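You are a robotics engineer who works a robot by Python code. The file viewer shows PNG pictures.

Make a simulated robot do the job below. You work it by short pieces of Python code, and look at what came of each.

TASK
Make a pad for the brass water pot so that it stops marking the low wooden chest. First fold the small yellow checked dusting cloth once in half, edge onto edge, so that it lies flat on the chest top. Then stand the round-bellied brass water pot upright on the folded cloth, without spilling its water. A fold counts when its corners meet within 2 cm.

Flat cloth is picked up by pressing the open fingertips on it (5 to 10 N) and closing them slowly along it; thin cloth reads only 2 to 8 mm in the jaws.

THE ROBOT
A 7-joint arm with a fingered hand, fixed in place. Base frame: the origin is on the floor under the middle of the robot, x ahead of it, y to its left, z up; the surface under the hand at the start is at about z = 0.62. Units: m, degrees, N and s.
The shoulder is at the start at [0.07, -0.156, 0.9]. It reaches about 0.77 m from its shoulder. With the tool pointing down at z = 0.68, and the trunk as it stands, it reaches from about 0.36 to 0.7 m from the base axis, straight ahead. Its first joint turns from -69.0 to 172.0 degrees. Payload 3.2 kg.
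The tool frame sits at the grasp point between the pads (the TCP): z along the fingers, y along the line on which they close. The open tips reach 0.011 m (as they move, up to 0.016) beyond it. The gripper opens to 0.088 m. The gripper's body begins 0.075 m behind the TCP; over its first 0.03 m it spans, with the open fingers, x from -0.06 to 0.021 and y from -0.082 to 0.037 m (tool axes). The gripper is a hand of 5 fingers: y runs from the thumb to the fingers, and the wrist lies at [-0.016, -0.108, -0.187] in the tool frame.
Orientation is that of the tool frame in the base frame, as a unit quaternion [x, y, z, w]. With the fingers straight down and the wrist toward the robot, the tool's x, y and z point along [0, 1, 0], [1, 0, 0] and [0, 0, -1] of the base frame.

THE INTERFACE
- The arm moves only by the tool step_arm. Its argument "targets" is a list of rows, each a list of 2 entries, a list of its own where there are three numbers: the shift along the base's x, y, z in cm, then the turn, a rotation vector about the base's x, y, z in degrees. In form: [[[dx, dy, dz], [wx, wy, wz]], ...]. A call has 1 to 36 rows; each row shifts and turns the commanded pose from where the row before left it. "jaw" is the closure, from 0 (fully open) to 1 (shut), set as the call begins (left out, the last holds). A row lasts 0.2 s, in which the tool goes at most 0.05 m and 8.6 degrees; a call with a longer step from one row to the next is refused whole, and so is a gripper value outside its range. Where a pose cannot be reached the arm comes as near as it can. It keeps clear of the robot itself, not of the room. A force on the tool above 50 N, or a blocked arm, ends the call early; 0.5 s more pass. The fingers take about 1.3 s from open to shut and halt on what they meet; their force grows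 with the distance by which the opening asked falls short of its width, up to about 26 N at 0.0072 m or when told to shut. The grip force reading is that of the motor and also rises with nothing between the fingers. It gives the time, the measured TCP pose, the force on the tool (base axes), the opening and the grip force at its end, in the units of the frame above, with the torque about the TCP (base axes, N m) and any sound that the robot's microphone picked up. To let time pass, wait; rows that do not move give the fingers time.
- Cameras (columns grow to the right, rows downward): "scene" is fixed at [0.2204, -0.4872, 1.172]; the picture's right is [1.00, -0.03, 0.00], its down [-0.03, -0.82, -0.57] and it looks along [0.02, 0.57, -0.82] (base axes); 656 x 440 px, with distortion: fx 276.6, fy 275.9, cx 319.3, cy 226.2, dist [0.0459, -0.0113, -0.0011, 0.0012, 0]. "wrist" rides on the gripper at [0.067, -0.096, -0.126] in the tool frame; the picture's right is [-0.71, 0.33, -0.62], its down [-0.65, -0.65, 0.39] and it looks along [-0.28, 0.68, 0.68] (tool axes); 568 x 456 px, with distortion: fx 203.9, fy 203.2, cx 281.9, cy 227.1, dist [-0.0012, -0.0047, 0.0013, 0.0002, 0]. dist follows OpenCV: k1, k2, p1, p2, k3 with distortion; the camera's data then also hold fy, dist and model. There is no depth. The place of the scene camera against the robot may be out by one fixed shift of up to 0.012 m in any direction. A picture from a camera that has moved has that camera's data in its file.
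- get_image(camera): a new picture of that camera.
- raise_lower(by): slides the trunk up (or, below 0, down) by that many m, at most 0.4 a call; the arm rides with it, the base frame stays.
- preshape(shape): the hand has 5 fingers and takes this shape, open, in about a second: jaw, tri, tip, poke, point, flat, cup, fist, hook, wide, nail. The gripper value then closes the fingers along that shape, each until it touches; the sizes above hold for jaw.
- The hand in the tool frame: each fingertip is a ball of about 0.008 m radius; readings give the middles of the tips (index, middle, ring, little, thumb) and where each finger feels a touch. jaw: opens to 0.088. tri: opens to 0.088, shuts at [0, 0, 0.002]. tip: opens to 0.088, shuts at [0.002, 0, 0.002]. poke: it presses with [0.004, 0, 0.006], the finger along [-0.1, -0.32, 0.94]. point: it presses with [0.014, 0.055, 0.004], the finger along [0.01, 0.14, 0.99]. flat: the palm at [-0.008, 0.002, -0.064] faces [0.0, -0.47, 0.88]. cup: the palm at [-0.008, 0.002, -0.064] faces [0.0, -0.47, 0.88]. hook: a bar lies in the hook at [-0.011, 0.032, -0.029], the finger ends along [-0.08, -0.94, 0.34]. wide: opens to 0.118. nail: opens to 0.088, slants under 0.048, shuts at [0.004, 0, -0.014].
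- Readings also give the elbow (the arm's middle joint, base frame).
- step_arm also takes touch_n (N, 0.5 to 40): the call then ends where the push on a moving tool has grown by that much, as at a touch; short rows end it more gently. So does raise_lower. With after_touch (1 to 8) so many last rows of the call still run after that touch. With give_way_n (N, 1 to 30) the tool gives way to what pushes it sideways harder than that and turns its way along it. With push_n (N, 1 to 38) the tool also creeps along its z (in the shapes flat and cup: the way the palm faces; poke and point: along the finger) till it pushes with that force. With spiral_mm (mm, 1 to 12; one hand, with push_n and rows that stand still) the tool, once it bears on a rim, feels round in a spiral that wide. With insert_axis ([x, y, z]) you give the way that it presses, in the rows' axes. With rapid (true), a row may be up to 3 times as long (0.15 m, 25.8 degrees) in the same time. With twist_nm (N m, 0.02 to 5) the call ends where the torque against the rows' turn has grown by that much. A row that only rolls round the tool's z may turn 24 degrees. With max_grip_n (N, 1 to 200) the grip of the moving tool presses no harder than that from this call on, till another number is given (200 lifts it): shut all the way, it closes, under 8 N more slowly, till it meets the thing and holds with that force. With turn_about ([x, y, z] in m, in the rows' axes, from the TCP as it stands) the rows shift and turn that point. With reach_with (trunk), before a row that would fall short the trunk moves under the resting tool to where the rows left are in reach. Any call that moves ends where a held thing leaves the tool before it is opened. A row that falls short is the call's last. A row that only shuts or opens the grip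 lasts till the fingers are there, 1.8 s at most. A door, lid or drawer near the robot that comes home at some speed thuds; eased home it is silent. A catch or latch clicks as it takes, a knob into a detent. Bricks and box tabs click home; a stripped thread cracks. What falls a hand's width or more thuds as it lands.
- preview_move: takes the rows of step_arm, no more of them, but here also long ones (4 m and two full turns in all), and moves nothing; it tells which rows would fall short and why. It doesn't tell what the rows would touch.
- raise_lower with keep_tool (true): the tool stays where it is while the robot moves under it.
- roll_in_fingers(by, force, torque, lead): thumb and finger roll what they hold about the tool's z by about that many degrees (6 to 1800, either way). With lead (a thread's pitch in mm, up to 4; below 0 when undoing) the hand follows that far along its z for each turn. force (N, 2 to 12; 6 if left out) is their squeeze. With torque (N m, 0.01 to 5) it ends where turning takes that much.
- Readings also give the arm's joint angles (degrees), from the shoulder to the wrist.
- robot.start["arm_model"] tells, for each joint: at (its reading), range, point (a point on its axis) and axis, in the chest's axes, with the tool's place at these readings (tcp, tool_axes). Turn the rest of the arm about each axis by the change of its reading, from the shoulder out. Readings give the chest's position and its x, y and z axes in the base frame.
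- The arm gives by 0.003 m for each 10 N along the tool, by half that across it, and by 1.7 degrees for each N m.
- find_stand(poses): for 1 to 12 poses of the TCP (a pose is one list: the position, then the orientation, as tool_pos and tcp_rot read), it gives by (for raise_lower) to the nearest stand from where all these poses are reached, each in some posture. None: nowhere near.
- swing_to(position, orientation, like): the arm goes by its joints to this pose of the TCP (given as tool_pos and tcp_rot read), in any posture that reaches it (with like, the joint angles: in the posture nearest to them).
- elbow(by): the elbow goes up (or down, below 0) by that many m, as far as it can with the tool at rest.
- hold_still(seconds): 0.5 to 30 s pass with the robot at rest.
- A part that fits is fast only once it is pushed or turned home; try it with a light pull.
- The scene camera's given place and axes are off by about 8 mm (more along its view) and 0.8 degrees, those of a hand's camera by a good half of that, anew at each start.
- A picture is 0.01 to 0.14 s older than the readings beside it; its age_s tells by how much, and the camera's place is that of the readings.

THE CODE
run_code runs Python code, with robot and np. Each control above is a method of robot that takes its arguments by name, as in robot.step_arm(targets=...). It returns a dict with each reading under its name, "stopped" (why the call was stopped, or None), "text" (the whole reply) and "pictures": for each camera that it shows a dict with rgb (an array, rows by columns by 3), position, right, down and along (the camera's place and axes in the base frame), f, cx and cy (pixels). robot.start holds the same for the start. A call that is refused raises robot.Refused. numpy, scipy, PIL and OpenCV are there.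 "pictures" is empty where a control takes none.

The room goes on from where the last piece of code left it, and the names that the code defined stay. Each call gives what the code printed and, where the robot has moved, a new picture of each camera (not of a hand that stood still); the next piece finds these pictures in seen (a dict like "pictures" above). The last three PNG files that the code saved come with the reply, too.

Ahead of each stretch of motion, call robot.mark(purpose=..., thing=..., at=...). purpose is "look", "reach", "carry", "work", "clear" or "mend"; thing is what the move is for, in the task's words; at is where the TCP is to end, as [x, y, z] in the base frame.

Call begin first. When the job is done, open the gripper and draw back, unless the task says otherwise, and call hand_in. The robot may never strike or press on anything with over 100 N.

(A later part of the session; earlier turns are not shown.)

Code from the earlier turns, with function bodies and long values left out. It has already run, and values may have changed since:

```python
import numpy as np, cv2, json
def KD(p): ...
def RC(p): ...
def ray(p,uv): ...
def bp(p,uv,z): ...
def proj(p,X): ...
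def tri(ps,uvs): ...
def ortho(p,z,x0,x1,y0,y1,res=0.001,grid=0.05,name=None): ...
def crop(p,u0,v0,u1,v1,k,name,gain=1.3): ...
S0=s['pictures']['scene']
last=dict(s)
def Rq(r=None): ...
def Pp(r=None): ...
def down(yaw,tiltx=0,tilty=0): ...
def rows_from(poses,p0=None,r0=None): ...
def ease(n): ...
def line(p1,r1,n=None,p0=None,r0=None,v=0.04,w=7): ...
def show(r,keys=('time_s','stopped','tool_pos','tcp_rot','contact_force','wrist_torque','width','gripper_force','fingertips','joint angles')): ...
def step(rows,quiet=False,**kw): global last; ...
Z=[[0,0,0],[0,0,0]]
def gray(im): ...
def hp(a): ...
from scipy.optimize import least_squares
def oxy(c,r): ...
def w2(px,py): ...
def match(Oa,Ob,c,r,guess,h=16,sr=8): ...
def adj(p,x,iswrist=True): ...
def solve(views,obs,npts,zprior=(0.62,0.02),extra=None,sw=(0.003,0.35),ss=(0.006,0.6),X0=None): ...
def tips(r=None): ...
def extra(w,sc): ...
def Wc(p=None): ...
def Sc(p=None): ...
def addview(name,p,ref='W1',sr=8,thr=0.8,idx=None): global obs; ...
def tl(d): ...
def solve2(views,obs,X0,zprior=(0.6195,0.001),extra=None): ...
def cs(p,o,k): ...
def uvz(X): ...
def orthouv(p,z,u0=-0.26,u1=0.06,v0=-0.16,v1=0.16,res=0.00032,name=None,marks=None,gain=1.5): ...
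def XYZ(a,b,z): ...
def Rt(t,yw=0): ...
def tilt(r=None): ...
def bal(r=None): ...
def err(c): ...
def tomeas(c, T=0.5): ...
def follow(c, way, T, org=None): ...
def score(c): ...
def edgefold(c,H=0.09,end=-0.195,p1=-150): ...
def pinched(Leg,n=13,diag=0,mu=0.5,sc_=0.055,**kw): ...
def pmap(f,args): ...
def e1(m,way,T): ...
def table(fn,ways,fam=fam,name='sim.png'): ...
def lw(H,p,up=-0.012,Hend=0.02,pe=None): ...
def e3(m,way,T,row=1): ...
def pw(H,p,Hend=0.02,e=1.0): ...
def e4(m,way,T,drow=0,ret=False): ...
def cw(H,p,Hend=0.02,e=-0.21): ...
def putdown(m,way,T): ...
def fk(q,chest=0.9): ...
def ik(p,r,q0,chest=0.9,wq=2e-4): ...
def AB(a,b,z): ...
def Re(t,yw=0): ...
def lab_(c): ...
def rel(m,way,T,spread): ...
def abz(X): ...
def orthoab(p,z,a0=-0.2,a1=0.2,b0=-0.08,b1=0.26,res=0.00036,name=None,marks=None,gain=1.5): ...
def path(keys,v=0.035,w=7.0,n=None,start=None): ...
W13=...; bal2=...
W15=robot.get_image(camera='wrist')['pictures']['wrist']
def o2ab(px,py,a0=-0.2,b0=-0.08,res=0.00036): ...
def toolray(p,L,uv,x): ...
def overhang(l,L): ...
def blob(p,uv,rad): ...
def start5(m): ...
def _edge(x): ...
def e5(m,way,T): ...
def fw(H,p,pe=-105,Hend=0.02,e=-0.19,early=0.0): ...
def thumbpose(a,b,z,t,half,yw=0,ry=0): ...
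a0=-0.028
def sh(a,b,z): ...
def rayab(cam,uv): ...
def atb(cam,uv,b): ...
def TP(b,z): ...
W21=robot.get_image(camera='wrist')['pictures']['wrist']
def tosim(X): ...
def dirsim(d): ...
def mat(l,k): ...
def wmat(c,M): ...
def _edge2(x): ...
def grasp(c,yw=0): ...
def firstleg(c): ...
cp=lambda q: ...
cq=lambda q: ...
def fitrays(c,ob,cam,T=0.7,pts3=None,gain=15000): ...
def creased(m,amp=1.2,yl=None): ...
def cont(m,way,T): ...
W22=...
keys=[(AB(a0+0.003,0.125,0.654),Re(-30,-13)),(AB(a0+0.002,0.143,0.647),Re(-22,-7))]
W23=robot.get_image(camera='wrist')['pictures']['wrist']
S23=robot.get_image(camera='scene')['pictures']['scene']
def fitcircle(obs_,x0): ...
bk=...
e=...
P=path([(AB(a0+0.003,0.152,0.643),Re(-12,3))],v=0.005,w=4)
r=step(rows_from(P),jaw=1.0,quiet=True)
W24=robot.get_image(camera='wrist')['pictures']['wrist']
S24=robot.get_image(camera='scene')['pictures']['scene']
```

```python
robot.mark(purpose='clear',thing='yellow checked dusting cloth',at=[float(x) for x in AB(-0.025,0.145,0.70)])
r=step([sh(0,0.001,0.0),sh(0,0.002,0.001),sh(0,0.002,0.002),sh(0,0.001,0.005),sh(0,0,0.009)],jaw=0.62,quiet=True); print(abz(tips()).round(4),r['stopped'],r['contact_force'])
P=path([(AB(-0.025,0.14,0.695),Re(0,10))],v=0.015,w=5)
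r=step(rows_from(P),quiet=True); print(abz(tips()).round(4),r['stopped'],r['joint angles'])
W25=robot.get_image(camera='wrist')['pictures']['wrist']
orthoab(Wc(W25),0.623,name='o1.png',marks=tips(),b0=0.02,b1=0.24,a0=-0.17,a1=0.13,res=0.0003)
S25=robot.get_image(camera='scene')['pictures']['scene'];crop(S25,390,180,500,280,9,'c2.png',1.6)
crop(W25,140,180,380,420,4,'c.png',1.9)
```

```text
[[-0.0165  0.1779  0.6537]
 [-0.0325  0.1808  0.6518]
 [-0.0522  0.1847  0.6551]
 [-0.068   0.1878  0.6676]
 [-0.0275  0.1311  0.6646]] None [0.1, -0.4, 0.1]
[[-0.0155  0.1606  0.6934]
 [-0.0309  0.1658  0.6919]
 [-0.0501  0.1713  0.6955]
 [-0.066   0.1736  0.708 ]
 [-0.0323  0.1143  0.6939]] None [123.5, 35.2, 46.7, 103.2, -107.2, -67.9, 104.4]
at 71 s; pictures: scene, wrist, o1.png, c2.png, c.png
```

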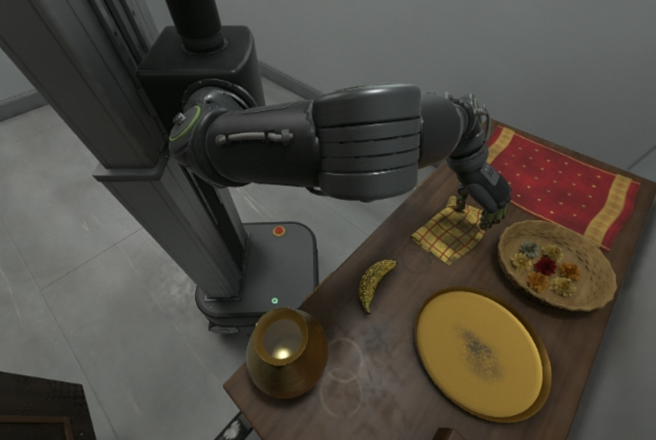

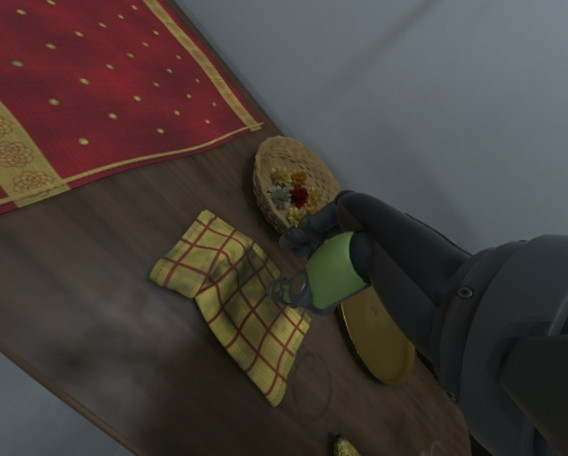

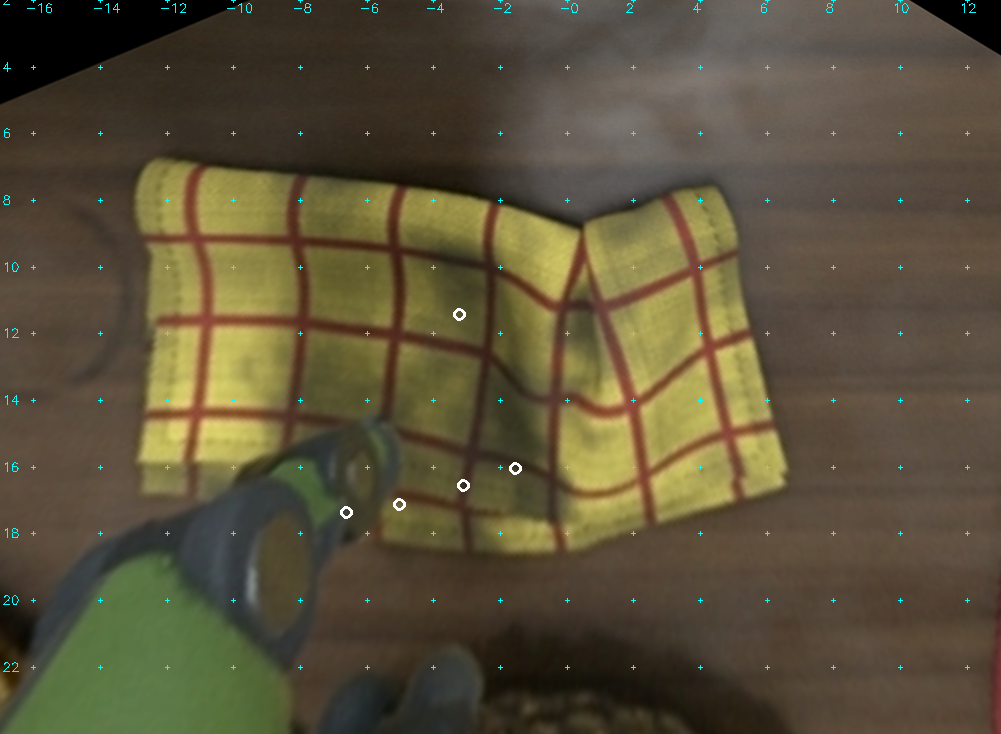

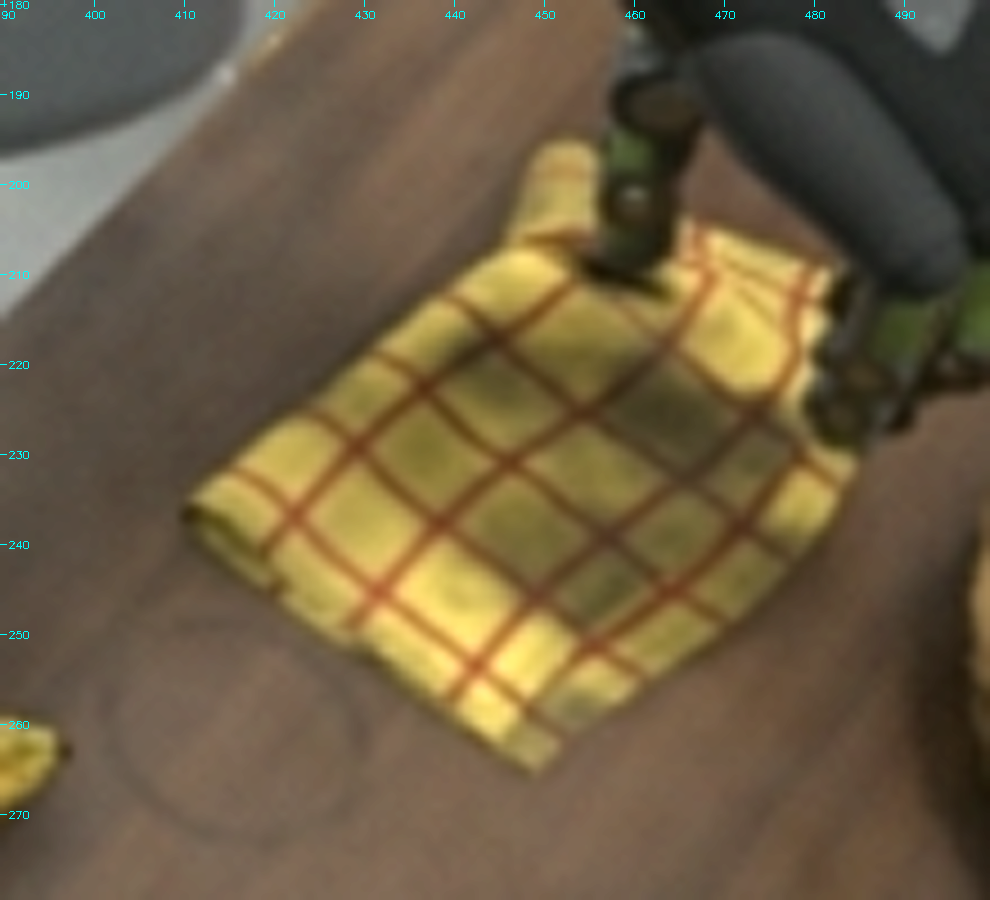

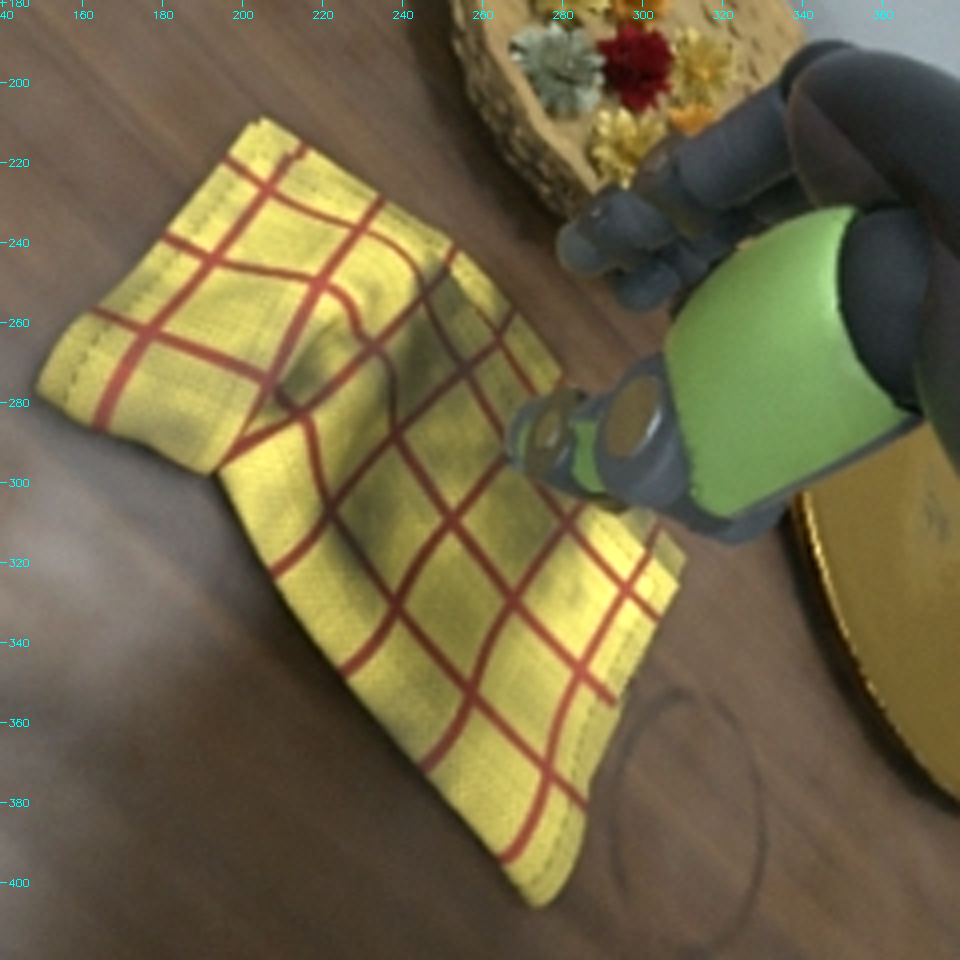

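```python
pr={'l7c1':((478,665),(627,590)),'l7c2':((378,595),(581,675)),'l7c3':((294,517),(549,772)),'l6c1':((538,604),(568,523)),'l6c2':((440,523),(515,602)),'l6c3':((356,448),(472,697)),'l5c2':((510,462),(453,521)),'l5c3':((425,388),(398,607)),'l4c1':((688,478),(468,370)),'l4c2':((583,412),(397,436)),'l4c3':((499,340),(331,510)),'l3c1':((757,417),(426,293)),'l3c2':((668,350),(373,347)),'l3c3':((578,283),(305,412)),'l2c2':((706,275),(320,286)),'l2c1':((798,345),(362,229)),'l1c2':((700,240),(214,261)),'l1c1':((804,298),(267,191)),'foldB':((570,143),(45,365))}
for k,(a,b) in pr.items():
    X,e=tri([Sc(S25),Wc(W25)],[cs(a,(390,180),9),cs(b,(140,180),4)]); print(k,(abz(X)[0]*100-[0,0,62]).round(1),np.round(e[0],4))
# the two hand views see the same still cloth near the fold
for k,(a,b) in {'l1c3':((697,268),(151,333)),'l2c3':((602,305),(268,383)),'notch':((583,222),(212,472))}.items():
    print(k,[(abz(bp(Wc(W25),[cs(b,(140,180),4)],z))[0]*100).round(1).tolist() for z in (0.63,0.645)],[proj(Sc(S25),bp(Wc(W25),[cs(b,(140,180),4)],z))[0].round(1).tolist() for z in (0.63,0.645)])
```

```text
l7c1 [-11.1  14.5   0.3] 0.0012
l7c2 [-10.9  11.7   0.2] 0.0012
l7c3 [-10.8   9.    0.9] 0.0009
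l6c1 [-8.4 14.7  0.1] 0.001
l6c2 [-8.  11.8  0.3] 0.0009
l6c3 [-7.8  9.1  0.9] 0.001
l5c2 [-5.1 12.1  0.4] 0.0009
l5c3 [-4.9  9.4  0.9] 0.0009
l4c1 [-2.8 15.6  0.6] 0.0014
l4c2 [-2.4 12.7  0.4] 0.001
l4c3 [-2.1 10.   0.8] 0.0011
l3c1 [-0.3 16.   1.1] 0.001
l3c2 [-0.1 13.4  1.5] 0.0009
l3c3 [ 0.1 10.7  1.8] 0.0004
l2c2 [ 2.  13.   2.3] 0.0006
l2c1 [ 2.3 15.7  1.4] 0.001
l1c2 [ 4.2 12.2  1.1] 0.0015
l1c1 [ 4.9 15.1  0.4] 0.0017
foldB [4.7 7.9 1.4] 0.0021
l1c3 [[3.8, 9.8, 63.0], [3.7, 9.3, 64.5]] [[456.4, 202.4], [456.6, 197.4]]
l2c3 [[1.1, 10.9, 63.0], [1.2, 10.2, 64.5]] [[455.0, 211.0], [455.3, 205.4]]
notch [[0.6, 8.6, 63.0], [0.8, 8.1, 64.5]] [[445.2, 207.2], [446.1, 201.9]]
at 71 s; pictures: none, as the robot has not moved
```

```python
keys=[(AB(-0.012,0.118,0.693),down(0)),(AB(0.002,0.103,0.675),down(38)),(AB(0.004,0.101,0.645),down(45,0.1))]
P=path(keys,v=0.025,w=6.5); rows=rows_from(P)
pv=robot.preview_move(targets=rows+rows_from([(AB(0.004,0.101,0.632),down(45))],*P[-1]));print(len(P),pv['text'])
if pv['text'].startswith('every row'):
    robot.mark(purpose='mend',thing='pleat in the folded cloth',at=[float(x) for x in AB(0.004,0.101,0.634)])
    r=step(rows,jaw=0.42,quiet=True); print(r['stopped'],abz(tips()).round(4),r['joint angles'])
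    r=step([Z]*7,push_n=6)
    print(abz(tips()).round(4),bal2())
    W26=robot.get_image(camera='wrist')['pictures']['wrist']
    orthoab(Wc(W26),0.623,name='o1.png',marks=tips(),b0=0.02,b1=0.24,a0=-0.17,a1=0.13,res=0.0003)
    S26=robot.get_image(camera='scene')['pictures']['scene'];crop(S26,390,180,500,280,9,'c2.png',1.6)
```

```text
14 every row is in reach
fingertips at the last pose, as now bent (base frame): [[0.554, -0.057, 0.627], [0.568, -0.068, 0.626], [0.582, -0.08, 0.63], [0.594, -0.091, 0.642], [0.526, -0.097, 0.628]]
None [[ 0.038   0.0926  0.6389]
 [ 0.0396  0.1107  0.6385]
 [ 0.0394  0.1282  0.6421]
 [ 0.0408  0.1449  0.6554]
 [-0.0276  0.1013  0.6406]] [108.9, 48.0, 53.3, 95.1, -73.3, -30.5, -8.0]
stopped: None
time_s: 75.8
tool_pos: [0.5448, -0.0776, 0.6325]
tcp_rot: [0.383, 0.924, 0.001, 0.001]
contact_force: [-0.5, -1.3, 5.8]
mean force: [-0.09, 0.08, 2.45]
wrist_torque: [0.03, -0.06, 0.06]
width: 0.0502
gripper_force: 0.1
shape: jaw
fingertips: [[0.0084, 0.0315, 0.0034], [-0.0097, 0.033, 0.0027], [-0.0272, 0.0328, 0.0001], [-0.0439, 0.0341, -0.0132], [0.0001, -0.0346, 0.0021]]
joint angles: [107.7, 47.5, 52.7, 94.4, -73.7, -28.6, -8.3]
elbow: [0.2488, -0.3216, 0.9403]
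joints allow a turn about the tool's z of: [0.0, -70.0]
trunk travel left (down, up): [-0.525, 0.315]
chest position: [-0.0002, -0.0017, 0.9]
chest axes: [[1.0, 0.0, 0.0001], [0.0, 1.0, 0.0011], [-0.0001, -0.0011, 1.0]]
[[ 0.0375  0.0928  0.6292]
 [ 0.039   0.1109  0.6299]
 [ 0.0388  0.1284  0.6325]
 [ 0.04    0.1451  0.6458]
 [-0.0286  0.1011  0.6303]] ('load centre tool x,y', -0.0025, 0.0134, array([-0.6, -1.3, -5.8]))
at 76 s; pictures: scene, wrist, o1.png, c2.png
```

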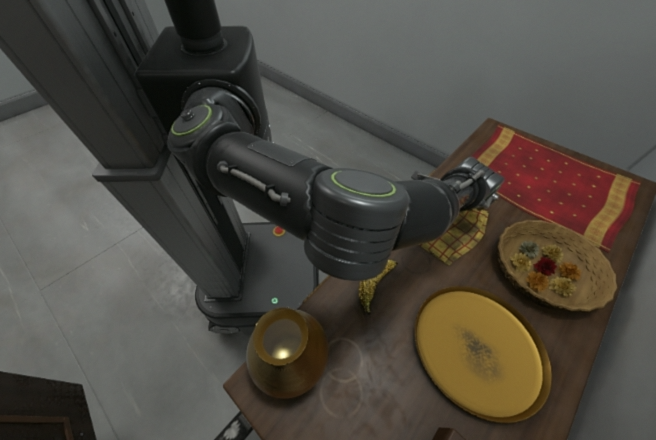

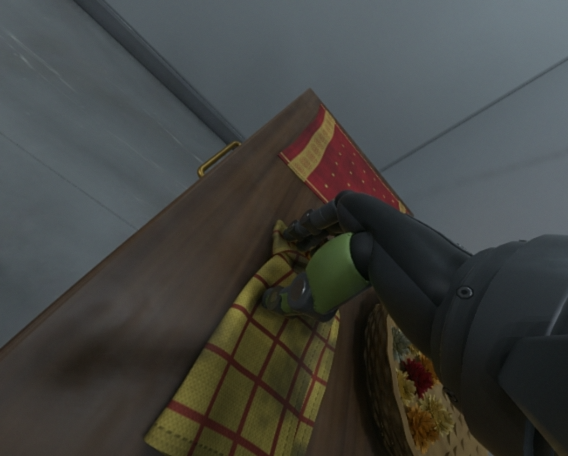

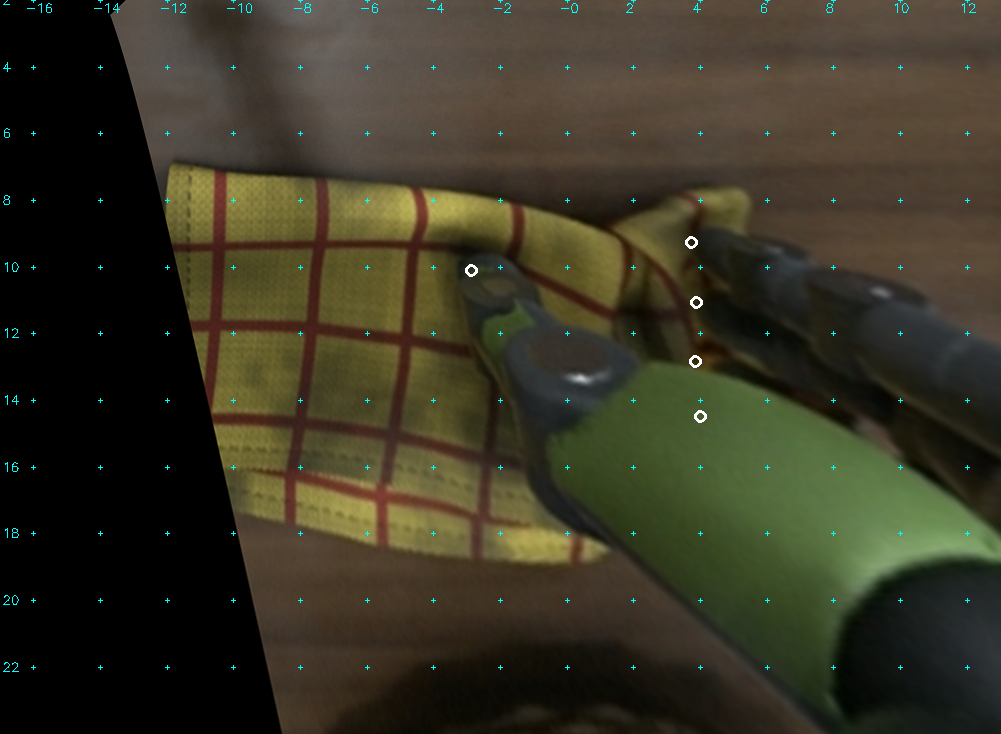

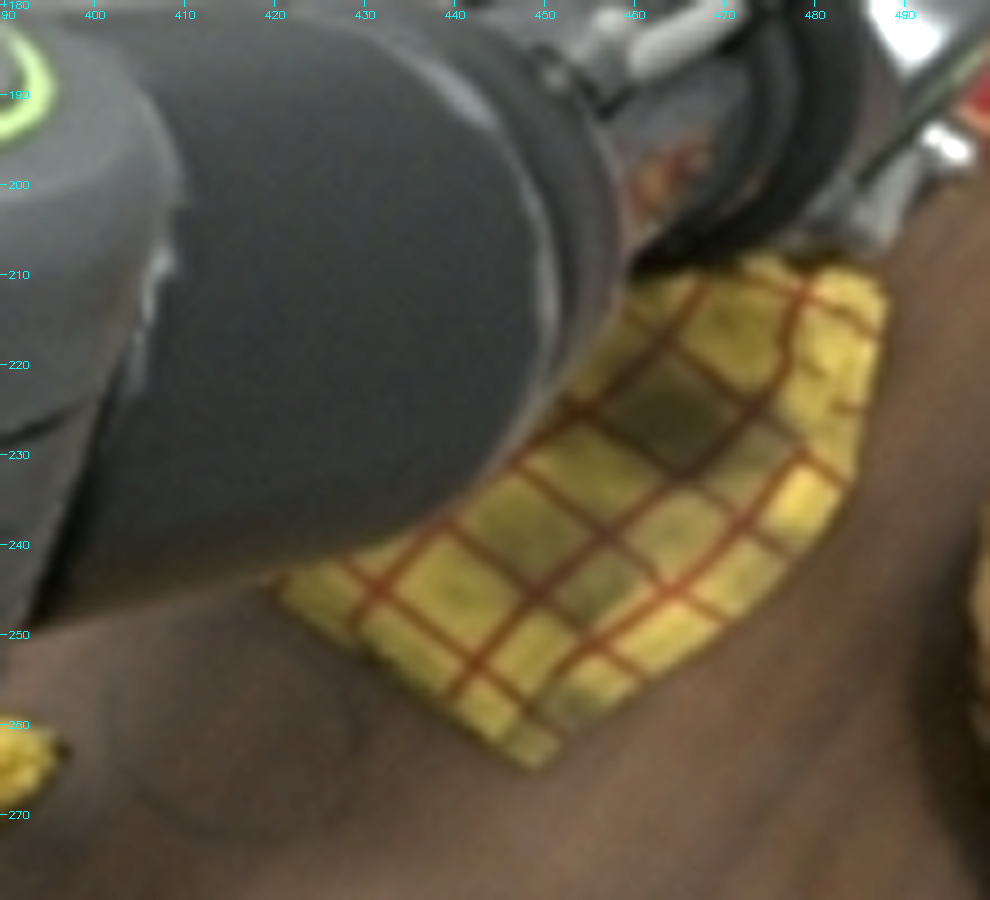

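```python
robot.mark(purpose='work',thing='pleat in the folded cloth',at=[float(x) for x in Pp()])
r=step([Z]*5,jaw=0.1,push_n=7)
print(abz(tips()).round(4),bal2())
W27=robot.get_image(camera='wrist')['pictures']['wrist']
orthoab(Wc(W27),0.623,name='o1.png',marks=tips(),b0=0.02,b1=0.24,a0=-0.17,a1=0.13,res=0.0003)
S27=robot.get_image(camera='scene')['pictures']['scene'];crop(S27,390,180,500,280,9,'c2.png',1.6)
crop(W27,180,190,360,370,5,'c.png',2.2)
```

```text
stopped: None
time_s: 77.8
tool_pos: [0.5451, -0.078, 0.6327]
tcp_rot: [0.383, 0.924, -0.001, 0.0]
contact_force: [-0.9, 0.2, 10.0]
mean force: [-0.65, -0.5, 6.89]
wrist_torque: [-0.13, 0.1, 0.01]
width: 0.0746
gripper_force: 3.5
shape: jaw
fingertips: [[0.0087, 0.0364, 0.0023], [-0.0088, 0.05, 0.0033], [-0.0271, 0.0394, 0.0], [-0.0447, 0.0397, -0.0156], [-0.0007, -0.0438, 0.0038]]
joint angles: [107.6, 47.2, 52.7, 94.1, -73.5, -28.8, -8.3]
elbow: [0.2506, -0.3247, 0.9408]
joints allow a turn about the tool's z of: [0.0, -70.0]
trunk travel left (down, up): [-0.525, 0.315]
chest position: [-0.0007, -0.0017, 0.9]
chest axes: [[1.0, 0.0, 0.0008], [0.0, 1.0, 0.0011], [-0.0008, -0.0011, 1.0]]
[[ 0.0423  0.093   0.6303]
 [ 0.0559  0.1105  0.6293]
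 [ 0.0453  0.1288  0.6326]
 [ 0.0456  0.1464  0.6483]
 [-0.0379  0.1024  0.629 ]] ('load centre tool x,y', -0.003, -0.0157, array([  0.8,  -0.5, -10. ]))
at 78 s; pictures: scene, wrist, o1.png, c2.png, c.png
```

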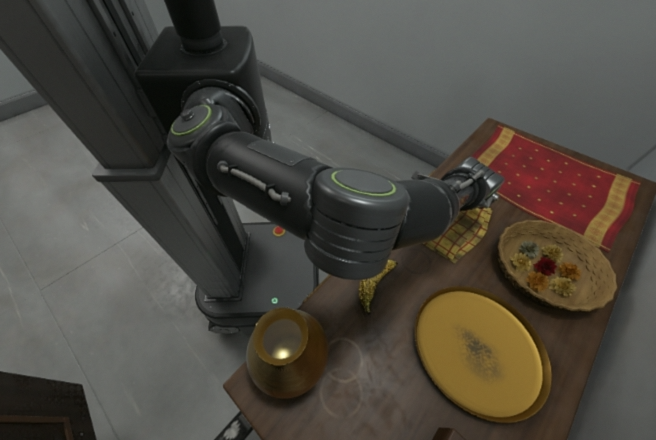

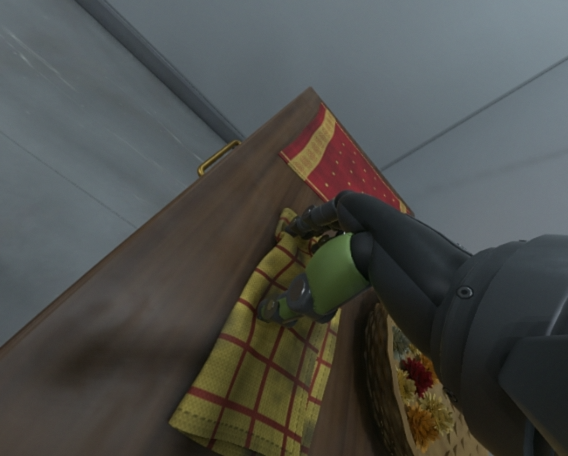

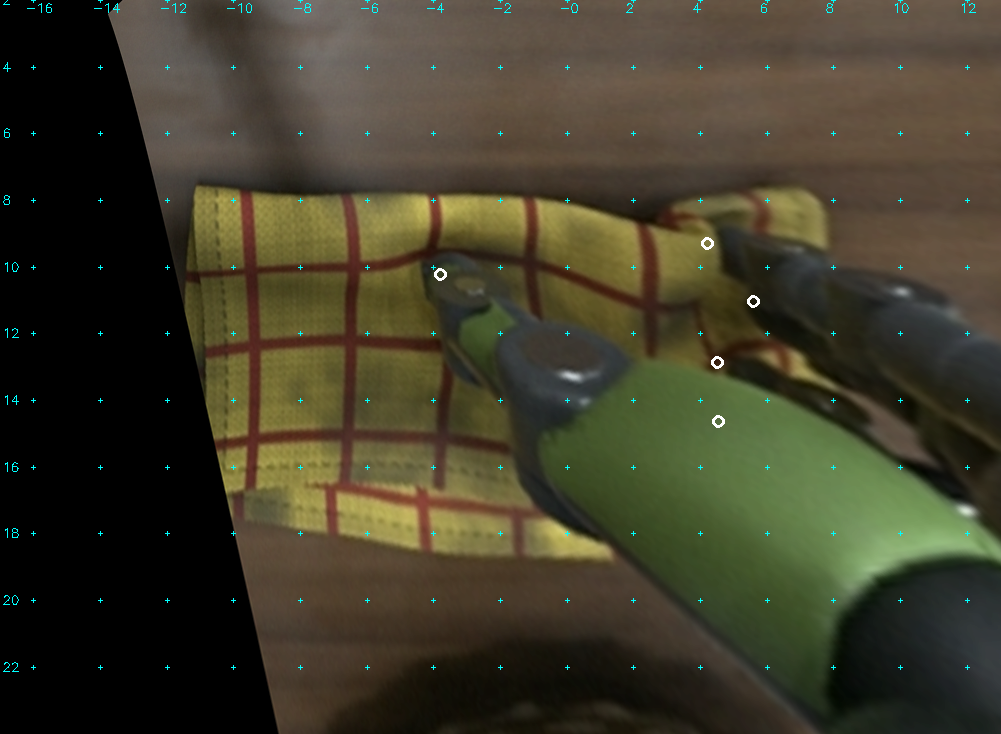

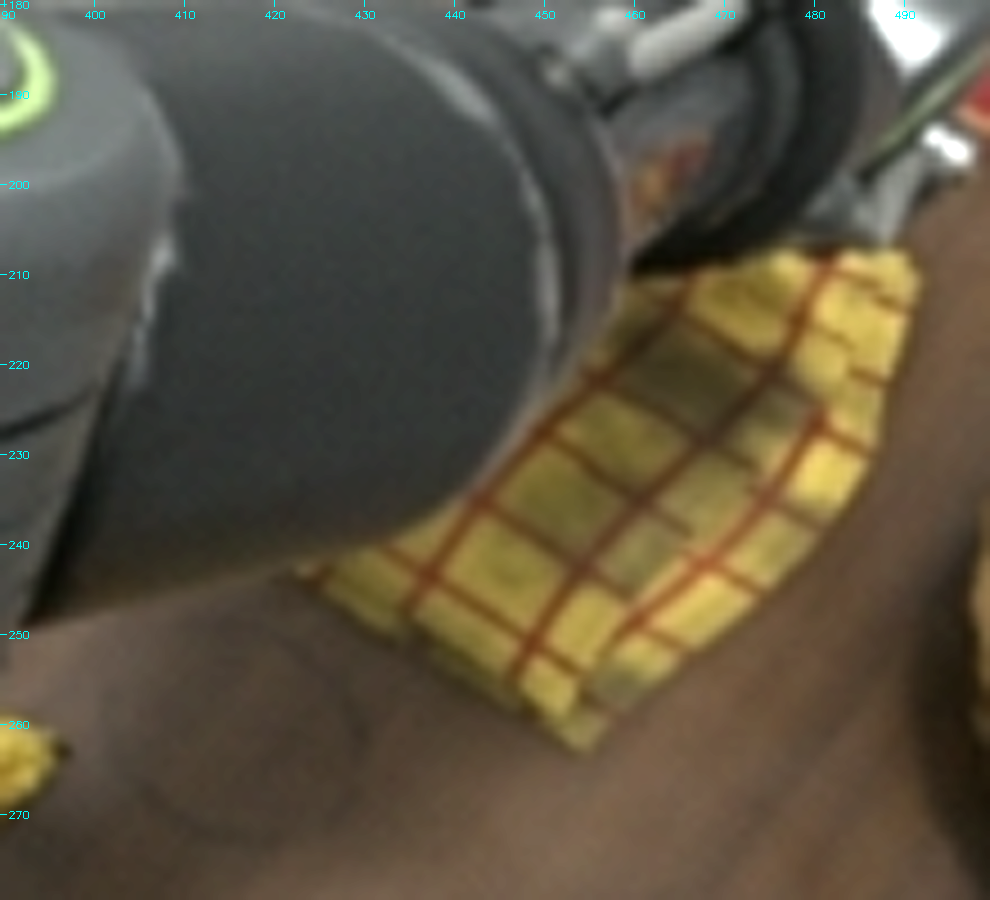

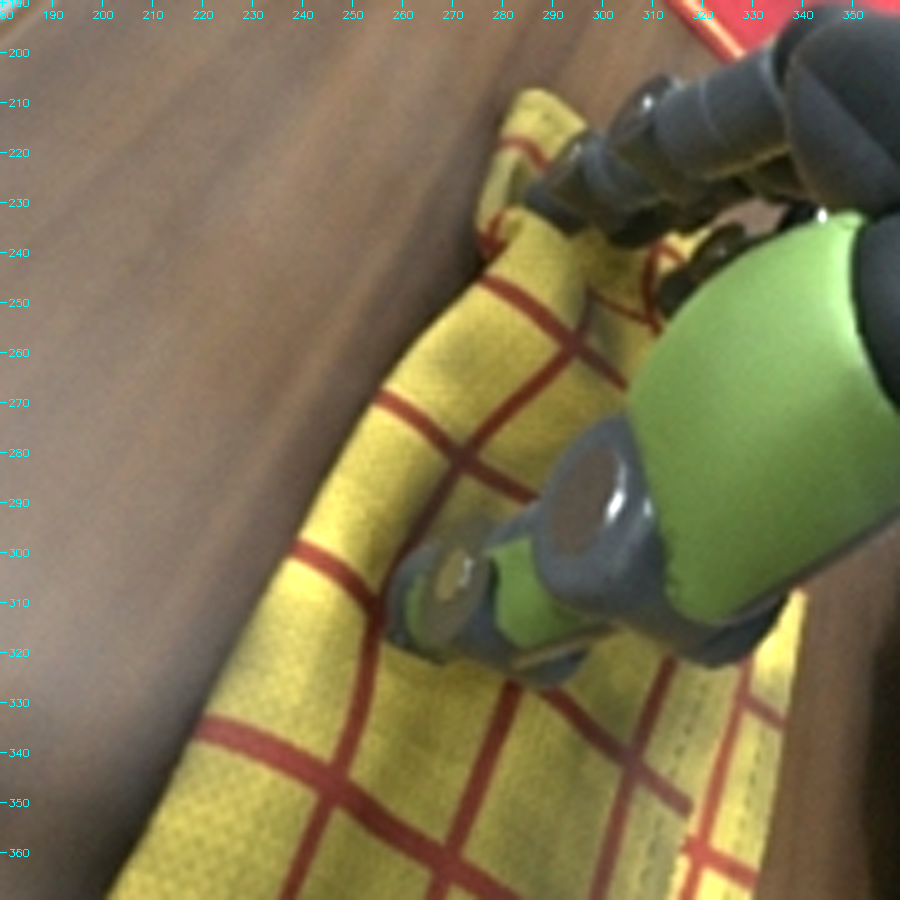

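```python
robot.mark(purpose='clear',thing='folded cloth',at=[float(x) for x in AB(-0.02,0.11,0.71)])
P=path([(AB(0.004,0.101,0.66),down(45)),(AB(-0.015,0.112,0.71),down(30))],v=0.018,w=5)
r=step(rows_from(P),quiet=True); print(abz(tips()).round(4),r['stopped'],r['joint angles'],r['fingertips'])
W28=robot.get_image(camera='wrist')['pictures']['wrist']
orthoab(Wc(W28),0.623,name='o1.png',marks=tips(),b0=0.02,b1=0.24,a0=-0.17,a1=0.13,res=0.0003)
S28=robot.get_image(camera='scene')['pictures']['scene'];crop(S28,400,180,510,280,9,'c2.png',1.6)
crop(W28,150,230,350,430,5,'c.png',2.0)
```

```text
[[ 0.0503  0.0919  0.6457]
 [ 0.051   0.1095  0.6414]
 [ 0.0524  0.128   0.6457]
 [ 0.048   0.1454  0.6652]
 [-0.0441  0.1006  0.6436]] stopped in row 4: the held thing left the tool; the commanded pose is now the measured one [110.3, 48.1, 52.1, 95.8, -72.7, -30.2, -7.9] [[0.009, 0.0461, 0.0003], [-0.0086, 0.0469, 0.0045], [-0.0271, 0.0483, 0.0002], [-0.0444, 0.0438, -0.0194], [0.0003, -0.0483, 0.0027]]
at 79 s; pictures: scene, wrist, o1.png, c2.png, c.png
```

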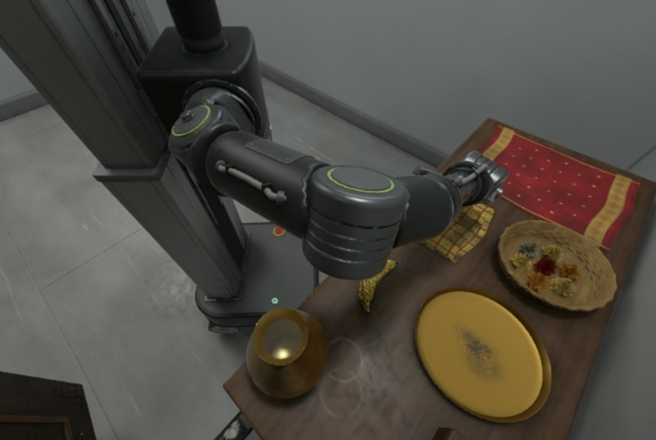

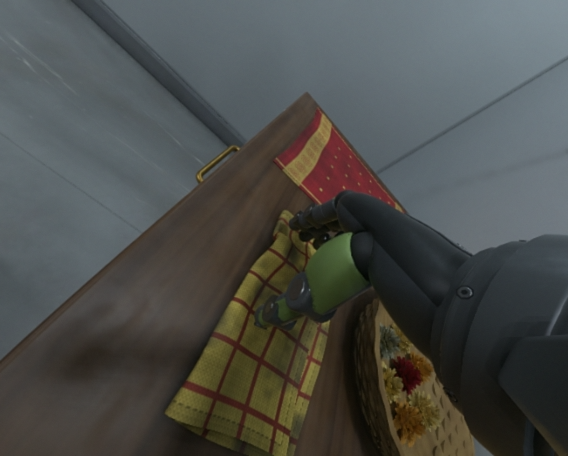

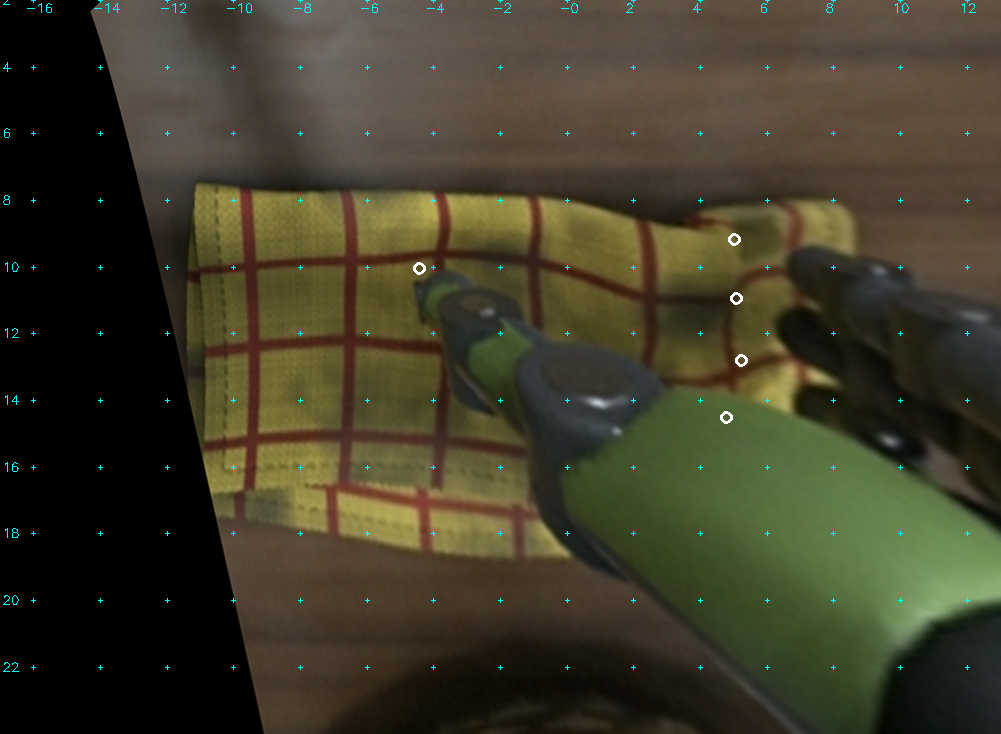

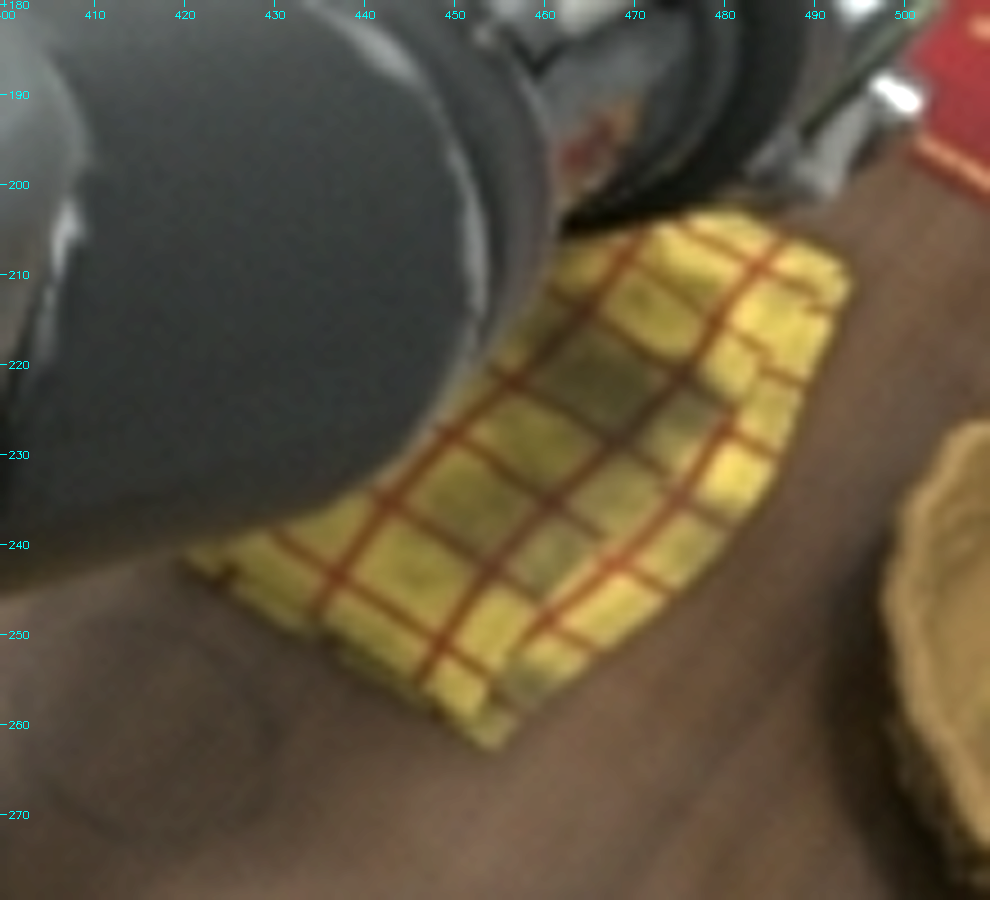

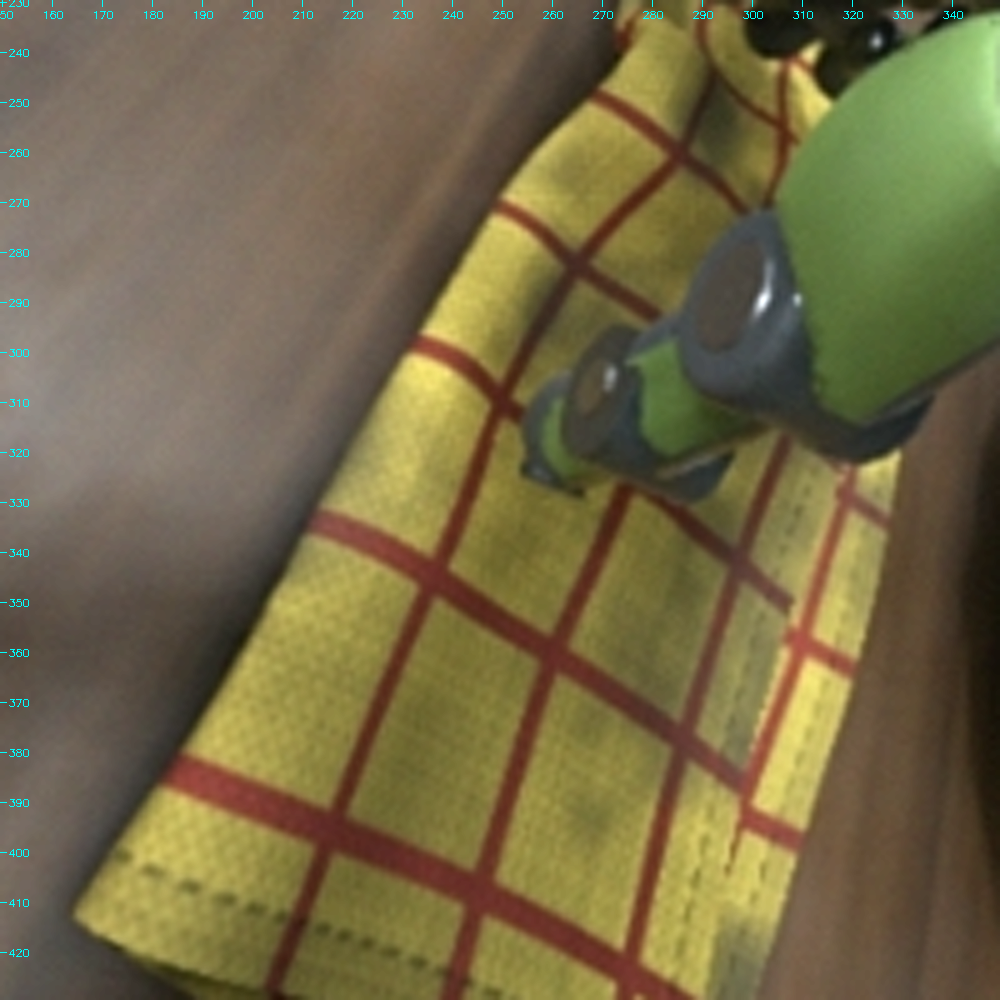

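```python
pc_=lambda L:[cs(q,(225,290),8) for q in L]
rim=pc_([(460,140),(560,160),(630,220),(662,330),(650,440),(590,540),(500,592),(420,603),(330,578),(260,510),(230,420),(240,310),(300,205),(380,155)])
inn=pc_([(480,235),(560,255),(605,320),(610,400),(580,480),(520,535),(440,552),(360,525),(312,460),(305,370),(340,295),(410,248)])
bel=pc_([(600,160),(700,215),(780,320),(820,440),(822,540),(790,670),(720,770),(620,840),(480,870),(360,850),(260,780),(195,670),(173,560),(185,440),(215,360)])
camS=Sc(S0)
def circ(pts_,z):
    X=bp(camS,pts_,z)[:,:2]; so=least_squares(lambda x:np.linalg.norm(X-x[:2],axis=1)-x[2],np.r_[X.mean(0),0.04]); return so.x.round(4),round(np.abs(so.fun).max(),4)
for z in (0.70,0.72,0.74,0.76): print(z,'rim',circ(rim,z),'inner',circ(inn,z-0.012))
for z in (0.65,0.66,0.67,0.68): print(z,'belly',circ(bel,z))
for nm,p in (('W15',W15),('W21',W21),('W13',W13),('W25',W25),('W23',W23)): print(nm,proj(Wc(p),[[0.175,-0.40,0.62],[0.175,-0.40,0.67],[0.175,-0.40,0.73]]).round(0).tolist())
crop(robot.get_image(camera='scene')['pictures']['scene'],205,280,385,440,6,'c.png',1.8)
crop(W15,400,370,540,456,7,'c2.png',2.5)
```

```text
0.7 rim (array([ 0.1533, -0.3723,  0.0444]), np.float64(0.0011)) inner (array([ 0.1542, -0.3751,  0.0314]), np.float64(0.0011))
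0.72 rim (array([ 0.1559, -0.3774,  0.0425]), np.float64(0.0011)) inner (array([ 0.1568, -0.3799,  0.0301]), np.float64(0.001))
0.74 rim (array([ 0.1586, -0.3824,  0.0406]), np.float64(0.001)) inner (array([ 0.1594, -0.3847,  0.0288]), np.float64(0.001))
0.76 rim (array([ 0.1613, -0.3875,  0.0387]), np.float64(0.001)) inner (array([ 0.1619, -0.3895,  0.0275]), np.float64(0.0009))
0.65 belly (array([ 0.1595, -0.3861,  0.0704]), np.float64(0.0017))
0.66 belly (array([ 0.1606, -0.3881,  0.0691]), np.float64(0.0017))
0.67 belly (array([ 0.1617, -0.3902,  0.0677]), np.float64(0.0016))
0.68 belly (array([ 0.1628, -0.3922,  0.0664]), np.float64(0.0016))
W15 [[470.0, 434.0], [516.0, 443.0], [581.0, 452.0]]
W21 [[454.0, 426.0], [490.0, 432.0], [542.0, 438.0]]
W13 [[474.0, 371.0], [508.0, 373.0], [557.0, 375.0]]
W25 [[450.0, 556.0], [491.0, 570.0], [525.0, 557.0]]
W23 [[471.0, 433.0], [511.0, 457.0], [568.0, 487.0]]
at 79 s; pictures: c.png, c2.png
```

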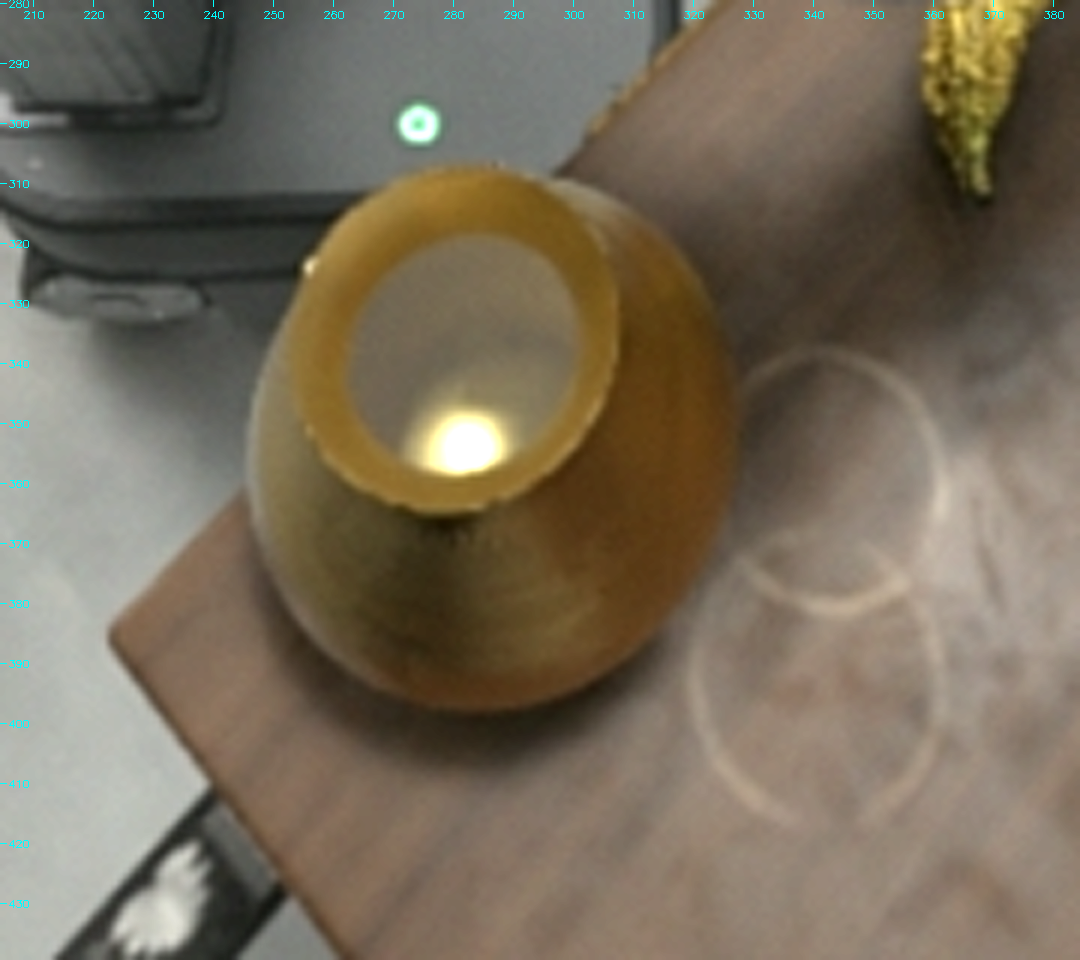

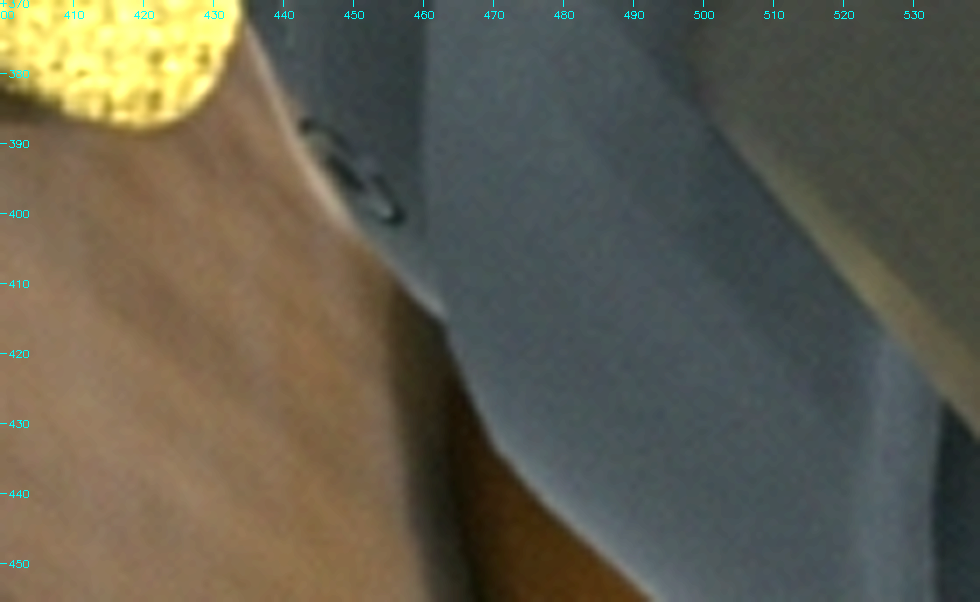

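```python
potxy=np.array([0.162,-0.389]); padp=AB(-0.03,0.127,0)[:2]
camp=np.array([0.2204,-0.4872,1.172])
def segd(p,a,b):
    t=np.clip((p-a)@(b-a)/((b-a)@(b-a)),0,1); return np.linalg.norm(a+t*(b-a)-p)
qnow=np.array(last['joint angles'])
def track(poses,q,ch):
    qs=[];em=0
    for p,r_ in poses:
        q,e=ik(p,r_,q,ch); qs.append(q); em=max(em,e)
    return np.array(qs),em
for by in (0.12,0.2,0.28):
    for yw in (-60,-30,0,30):
        ch=0.9+by; p0=Pp()+[0,0,by]
        poses=line(np.r_[potxy,0.82],down(yw),n=8,p0=p0,r0=Rq())+[(np.r_[potxy,0.742],down(yw))]
        qs,em=track(poses,qnow,ch); o_=fk(qs[-1],ch)[2]
        dmin=min(min(segd(camp,o[1],o[3]),segd(camp,o[3],o[5])) for o in [fk(q,ch)[2] for q in qs])
        print(by,yw,round(em,3),qs[-1].round(0),'elbow',o_[3].round(2),'wrist',o_[5].round(2),'cam',round(dmin,2))
for yw in (-60,-30,0,30):
    print(yw,robot.find_stand(poses=[list(map(float,np.r_[p,down(y_).as_quat()])) for p,y_ in ((np.r_[potxy,0.82],yw),(np.r_[potxy,0.742],yw),(np.r_[padp,0.746],0),(np.r_[padp,0.82],0))])['text'])
crop(W22,330,340,568,456,4,'c.png',2.0)
crop(S0,0,330,260,440,4,'c2.png',3.0)
```

```text
0.12 -60 0.431 [  41.  147.   90.  144. -121.  -36.   82.] elbow [-0.06 -0.31  1.17] wrist [ 0.14 -0.36  0.94] cam 0.16
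0.12 -30 0.503 [-13. 147.  90. 144. -73.  51.  15.] elbow [ 0.11 -0.31  1.21] wrist [ 0.04 -0.36  0.92] cam 0.16
0.12 0 0.446 [  -6.  147.   88.  134.   76.  -47. -162.] elbow [ 0.09 -0.31  1.21] wrist [ 0.05 -0.41  0.93] cam 0.16
0.12 30 0.232 [  47.  147.   78.  123.  -15.  -41. -111.] elbow [-0.08 -0.31  1.15] wrist [ 0.08 -0.46  0.93] cam 0.16
0.2 -60 0.341 [  74.  147.   51.  143. -164.  -45.   90.] elbow [-0.12 -0.31  1.14] wrist [ 0.11 -0.32  0.94] cam 0.12
0.2 -30 0.285 [-15. 129.  98. 137. -53.  49.  -3.] elbow [ 0.11 -0.37  1.23] wrist [ 0.06 -0.35  0.93] cam 0.12
0.2 0 0.042 [  26.  131.   72.  126.   71.  -25. -172.] elbow [-0.   -0.36  1.22] wrist [ 0.05 -0.41  0.93] cam 0.12
0.2 30 0.001 [  57.  134.   63.  115.  -18.  -33. -116.] elbow [-0.07 -0.35  1.17] wrist [ 0.08 -0.46  0.93] cam 0.12
0.28 -60 0.182 [  96.  147.   34.  127. -164.  -42.   77.] elbow [-0.13 -0.3   1.14] wrist [ 0.11 -0.34  0.95] cam 0.13
0.28 -30 0.067 [  90.  147.   35.  121. -164.  -15.   53.] elbow [-0.13 -0.3   1.16] wrist [ 0.07 -0.36  0.93] cam 0.13
0.28 0 0.001 [ 86. 140.  38. 113. -44. -11. -85.] elbow [-0.11 -0.33  1.17] wrist [ 0.05 -0.41  0.93] cam 0.13
0.28 30 0.0 [ 99. 142.  41. 102. -59. -42. -96.] elbow [-0.11 -0.32  1.13] wrist [ 0.08 -0.46  0.93] cam 0.13
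-60 by: 0.3
-30 by: -0.1
0 by: 0.0
30 by: 0.0
at 79 s; pictures: scene, wrist, c.png, c2.png
```

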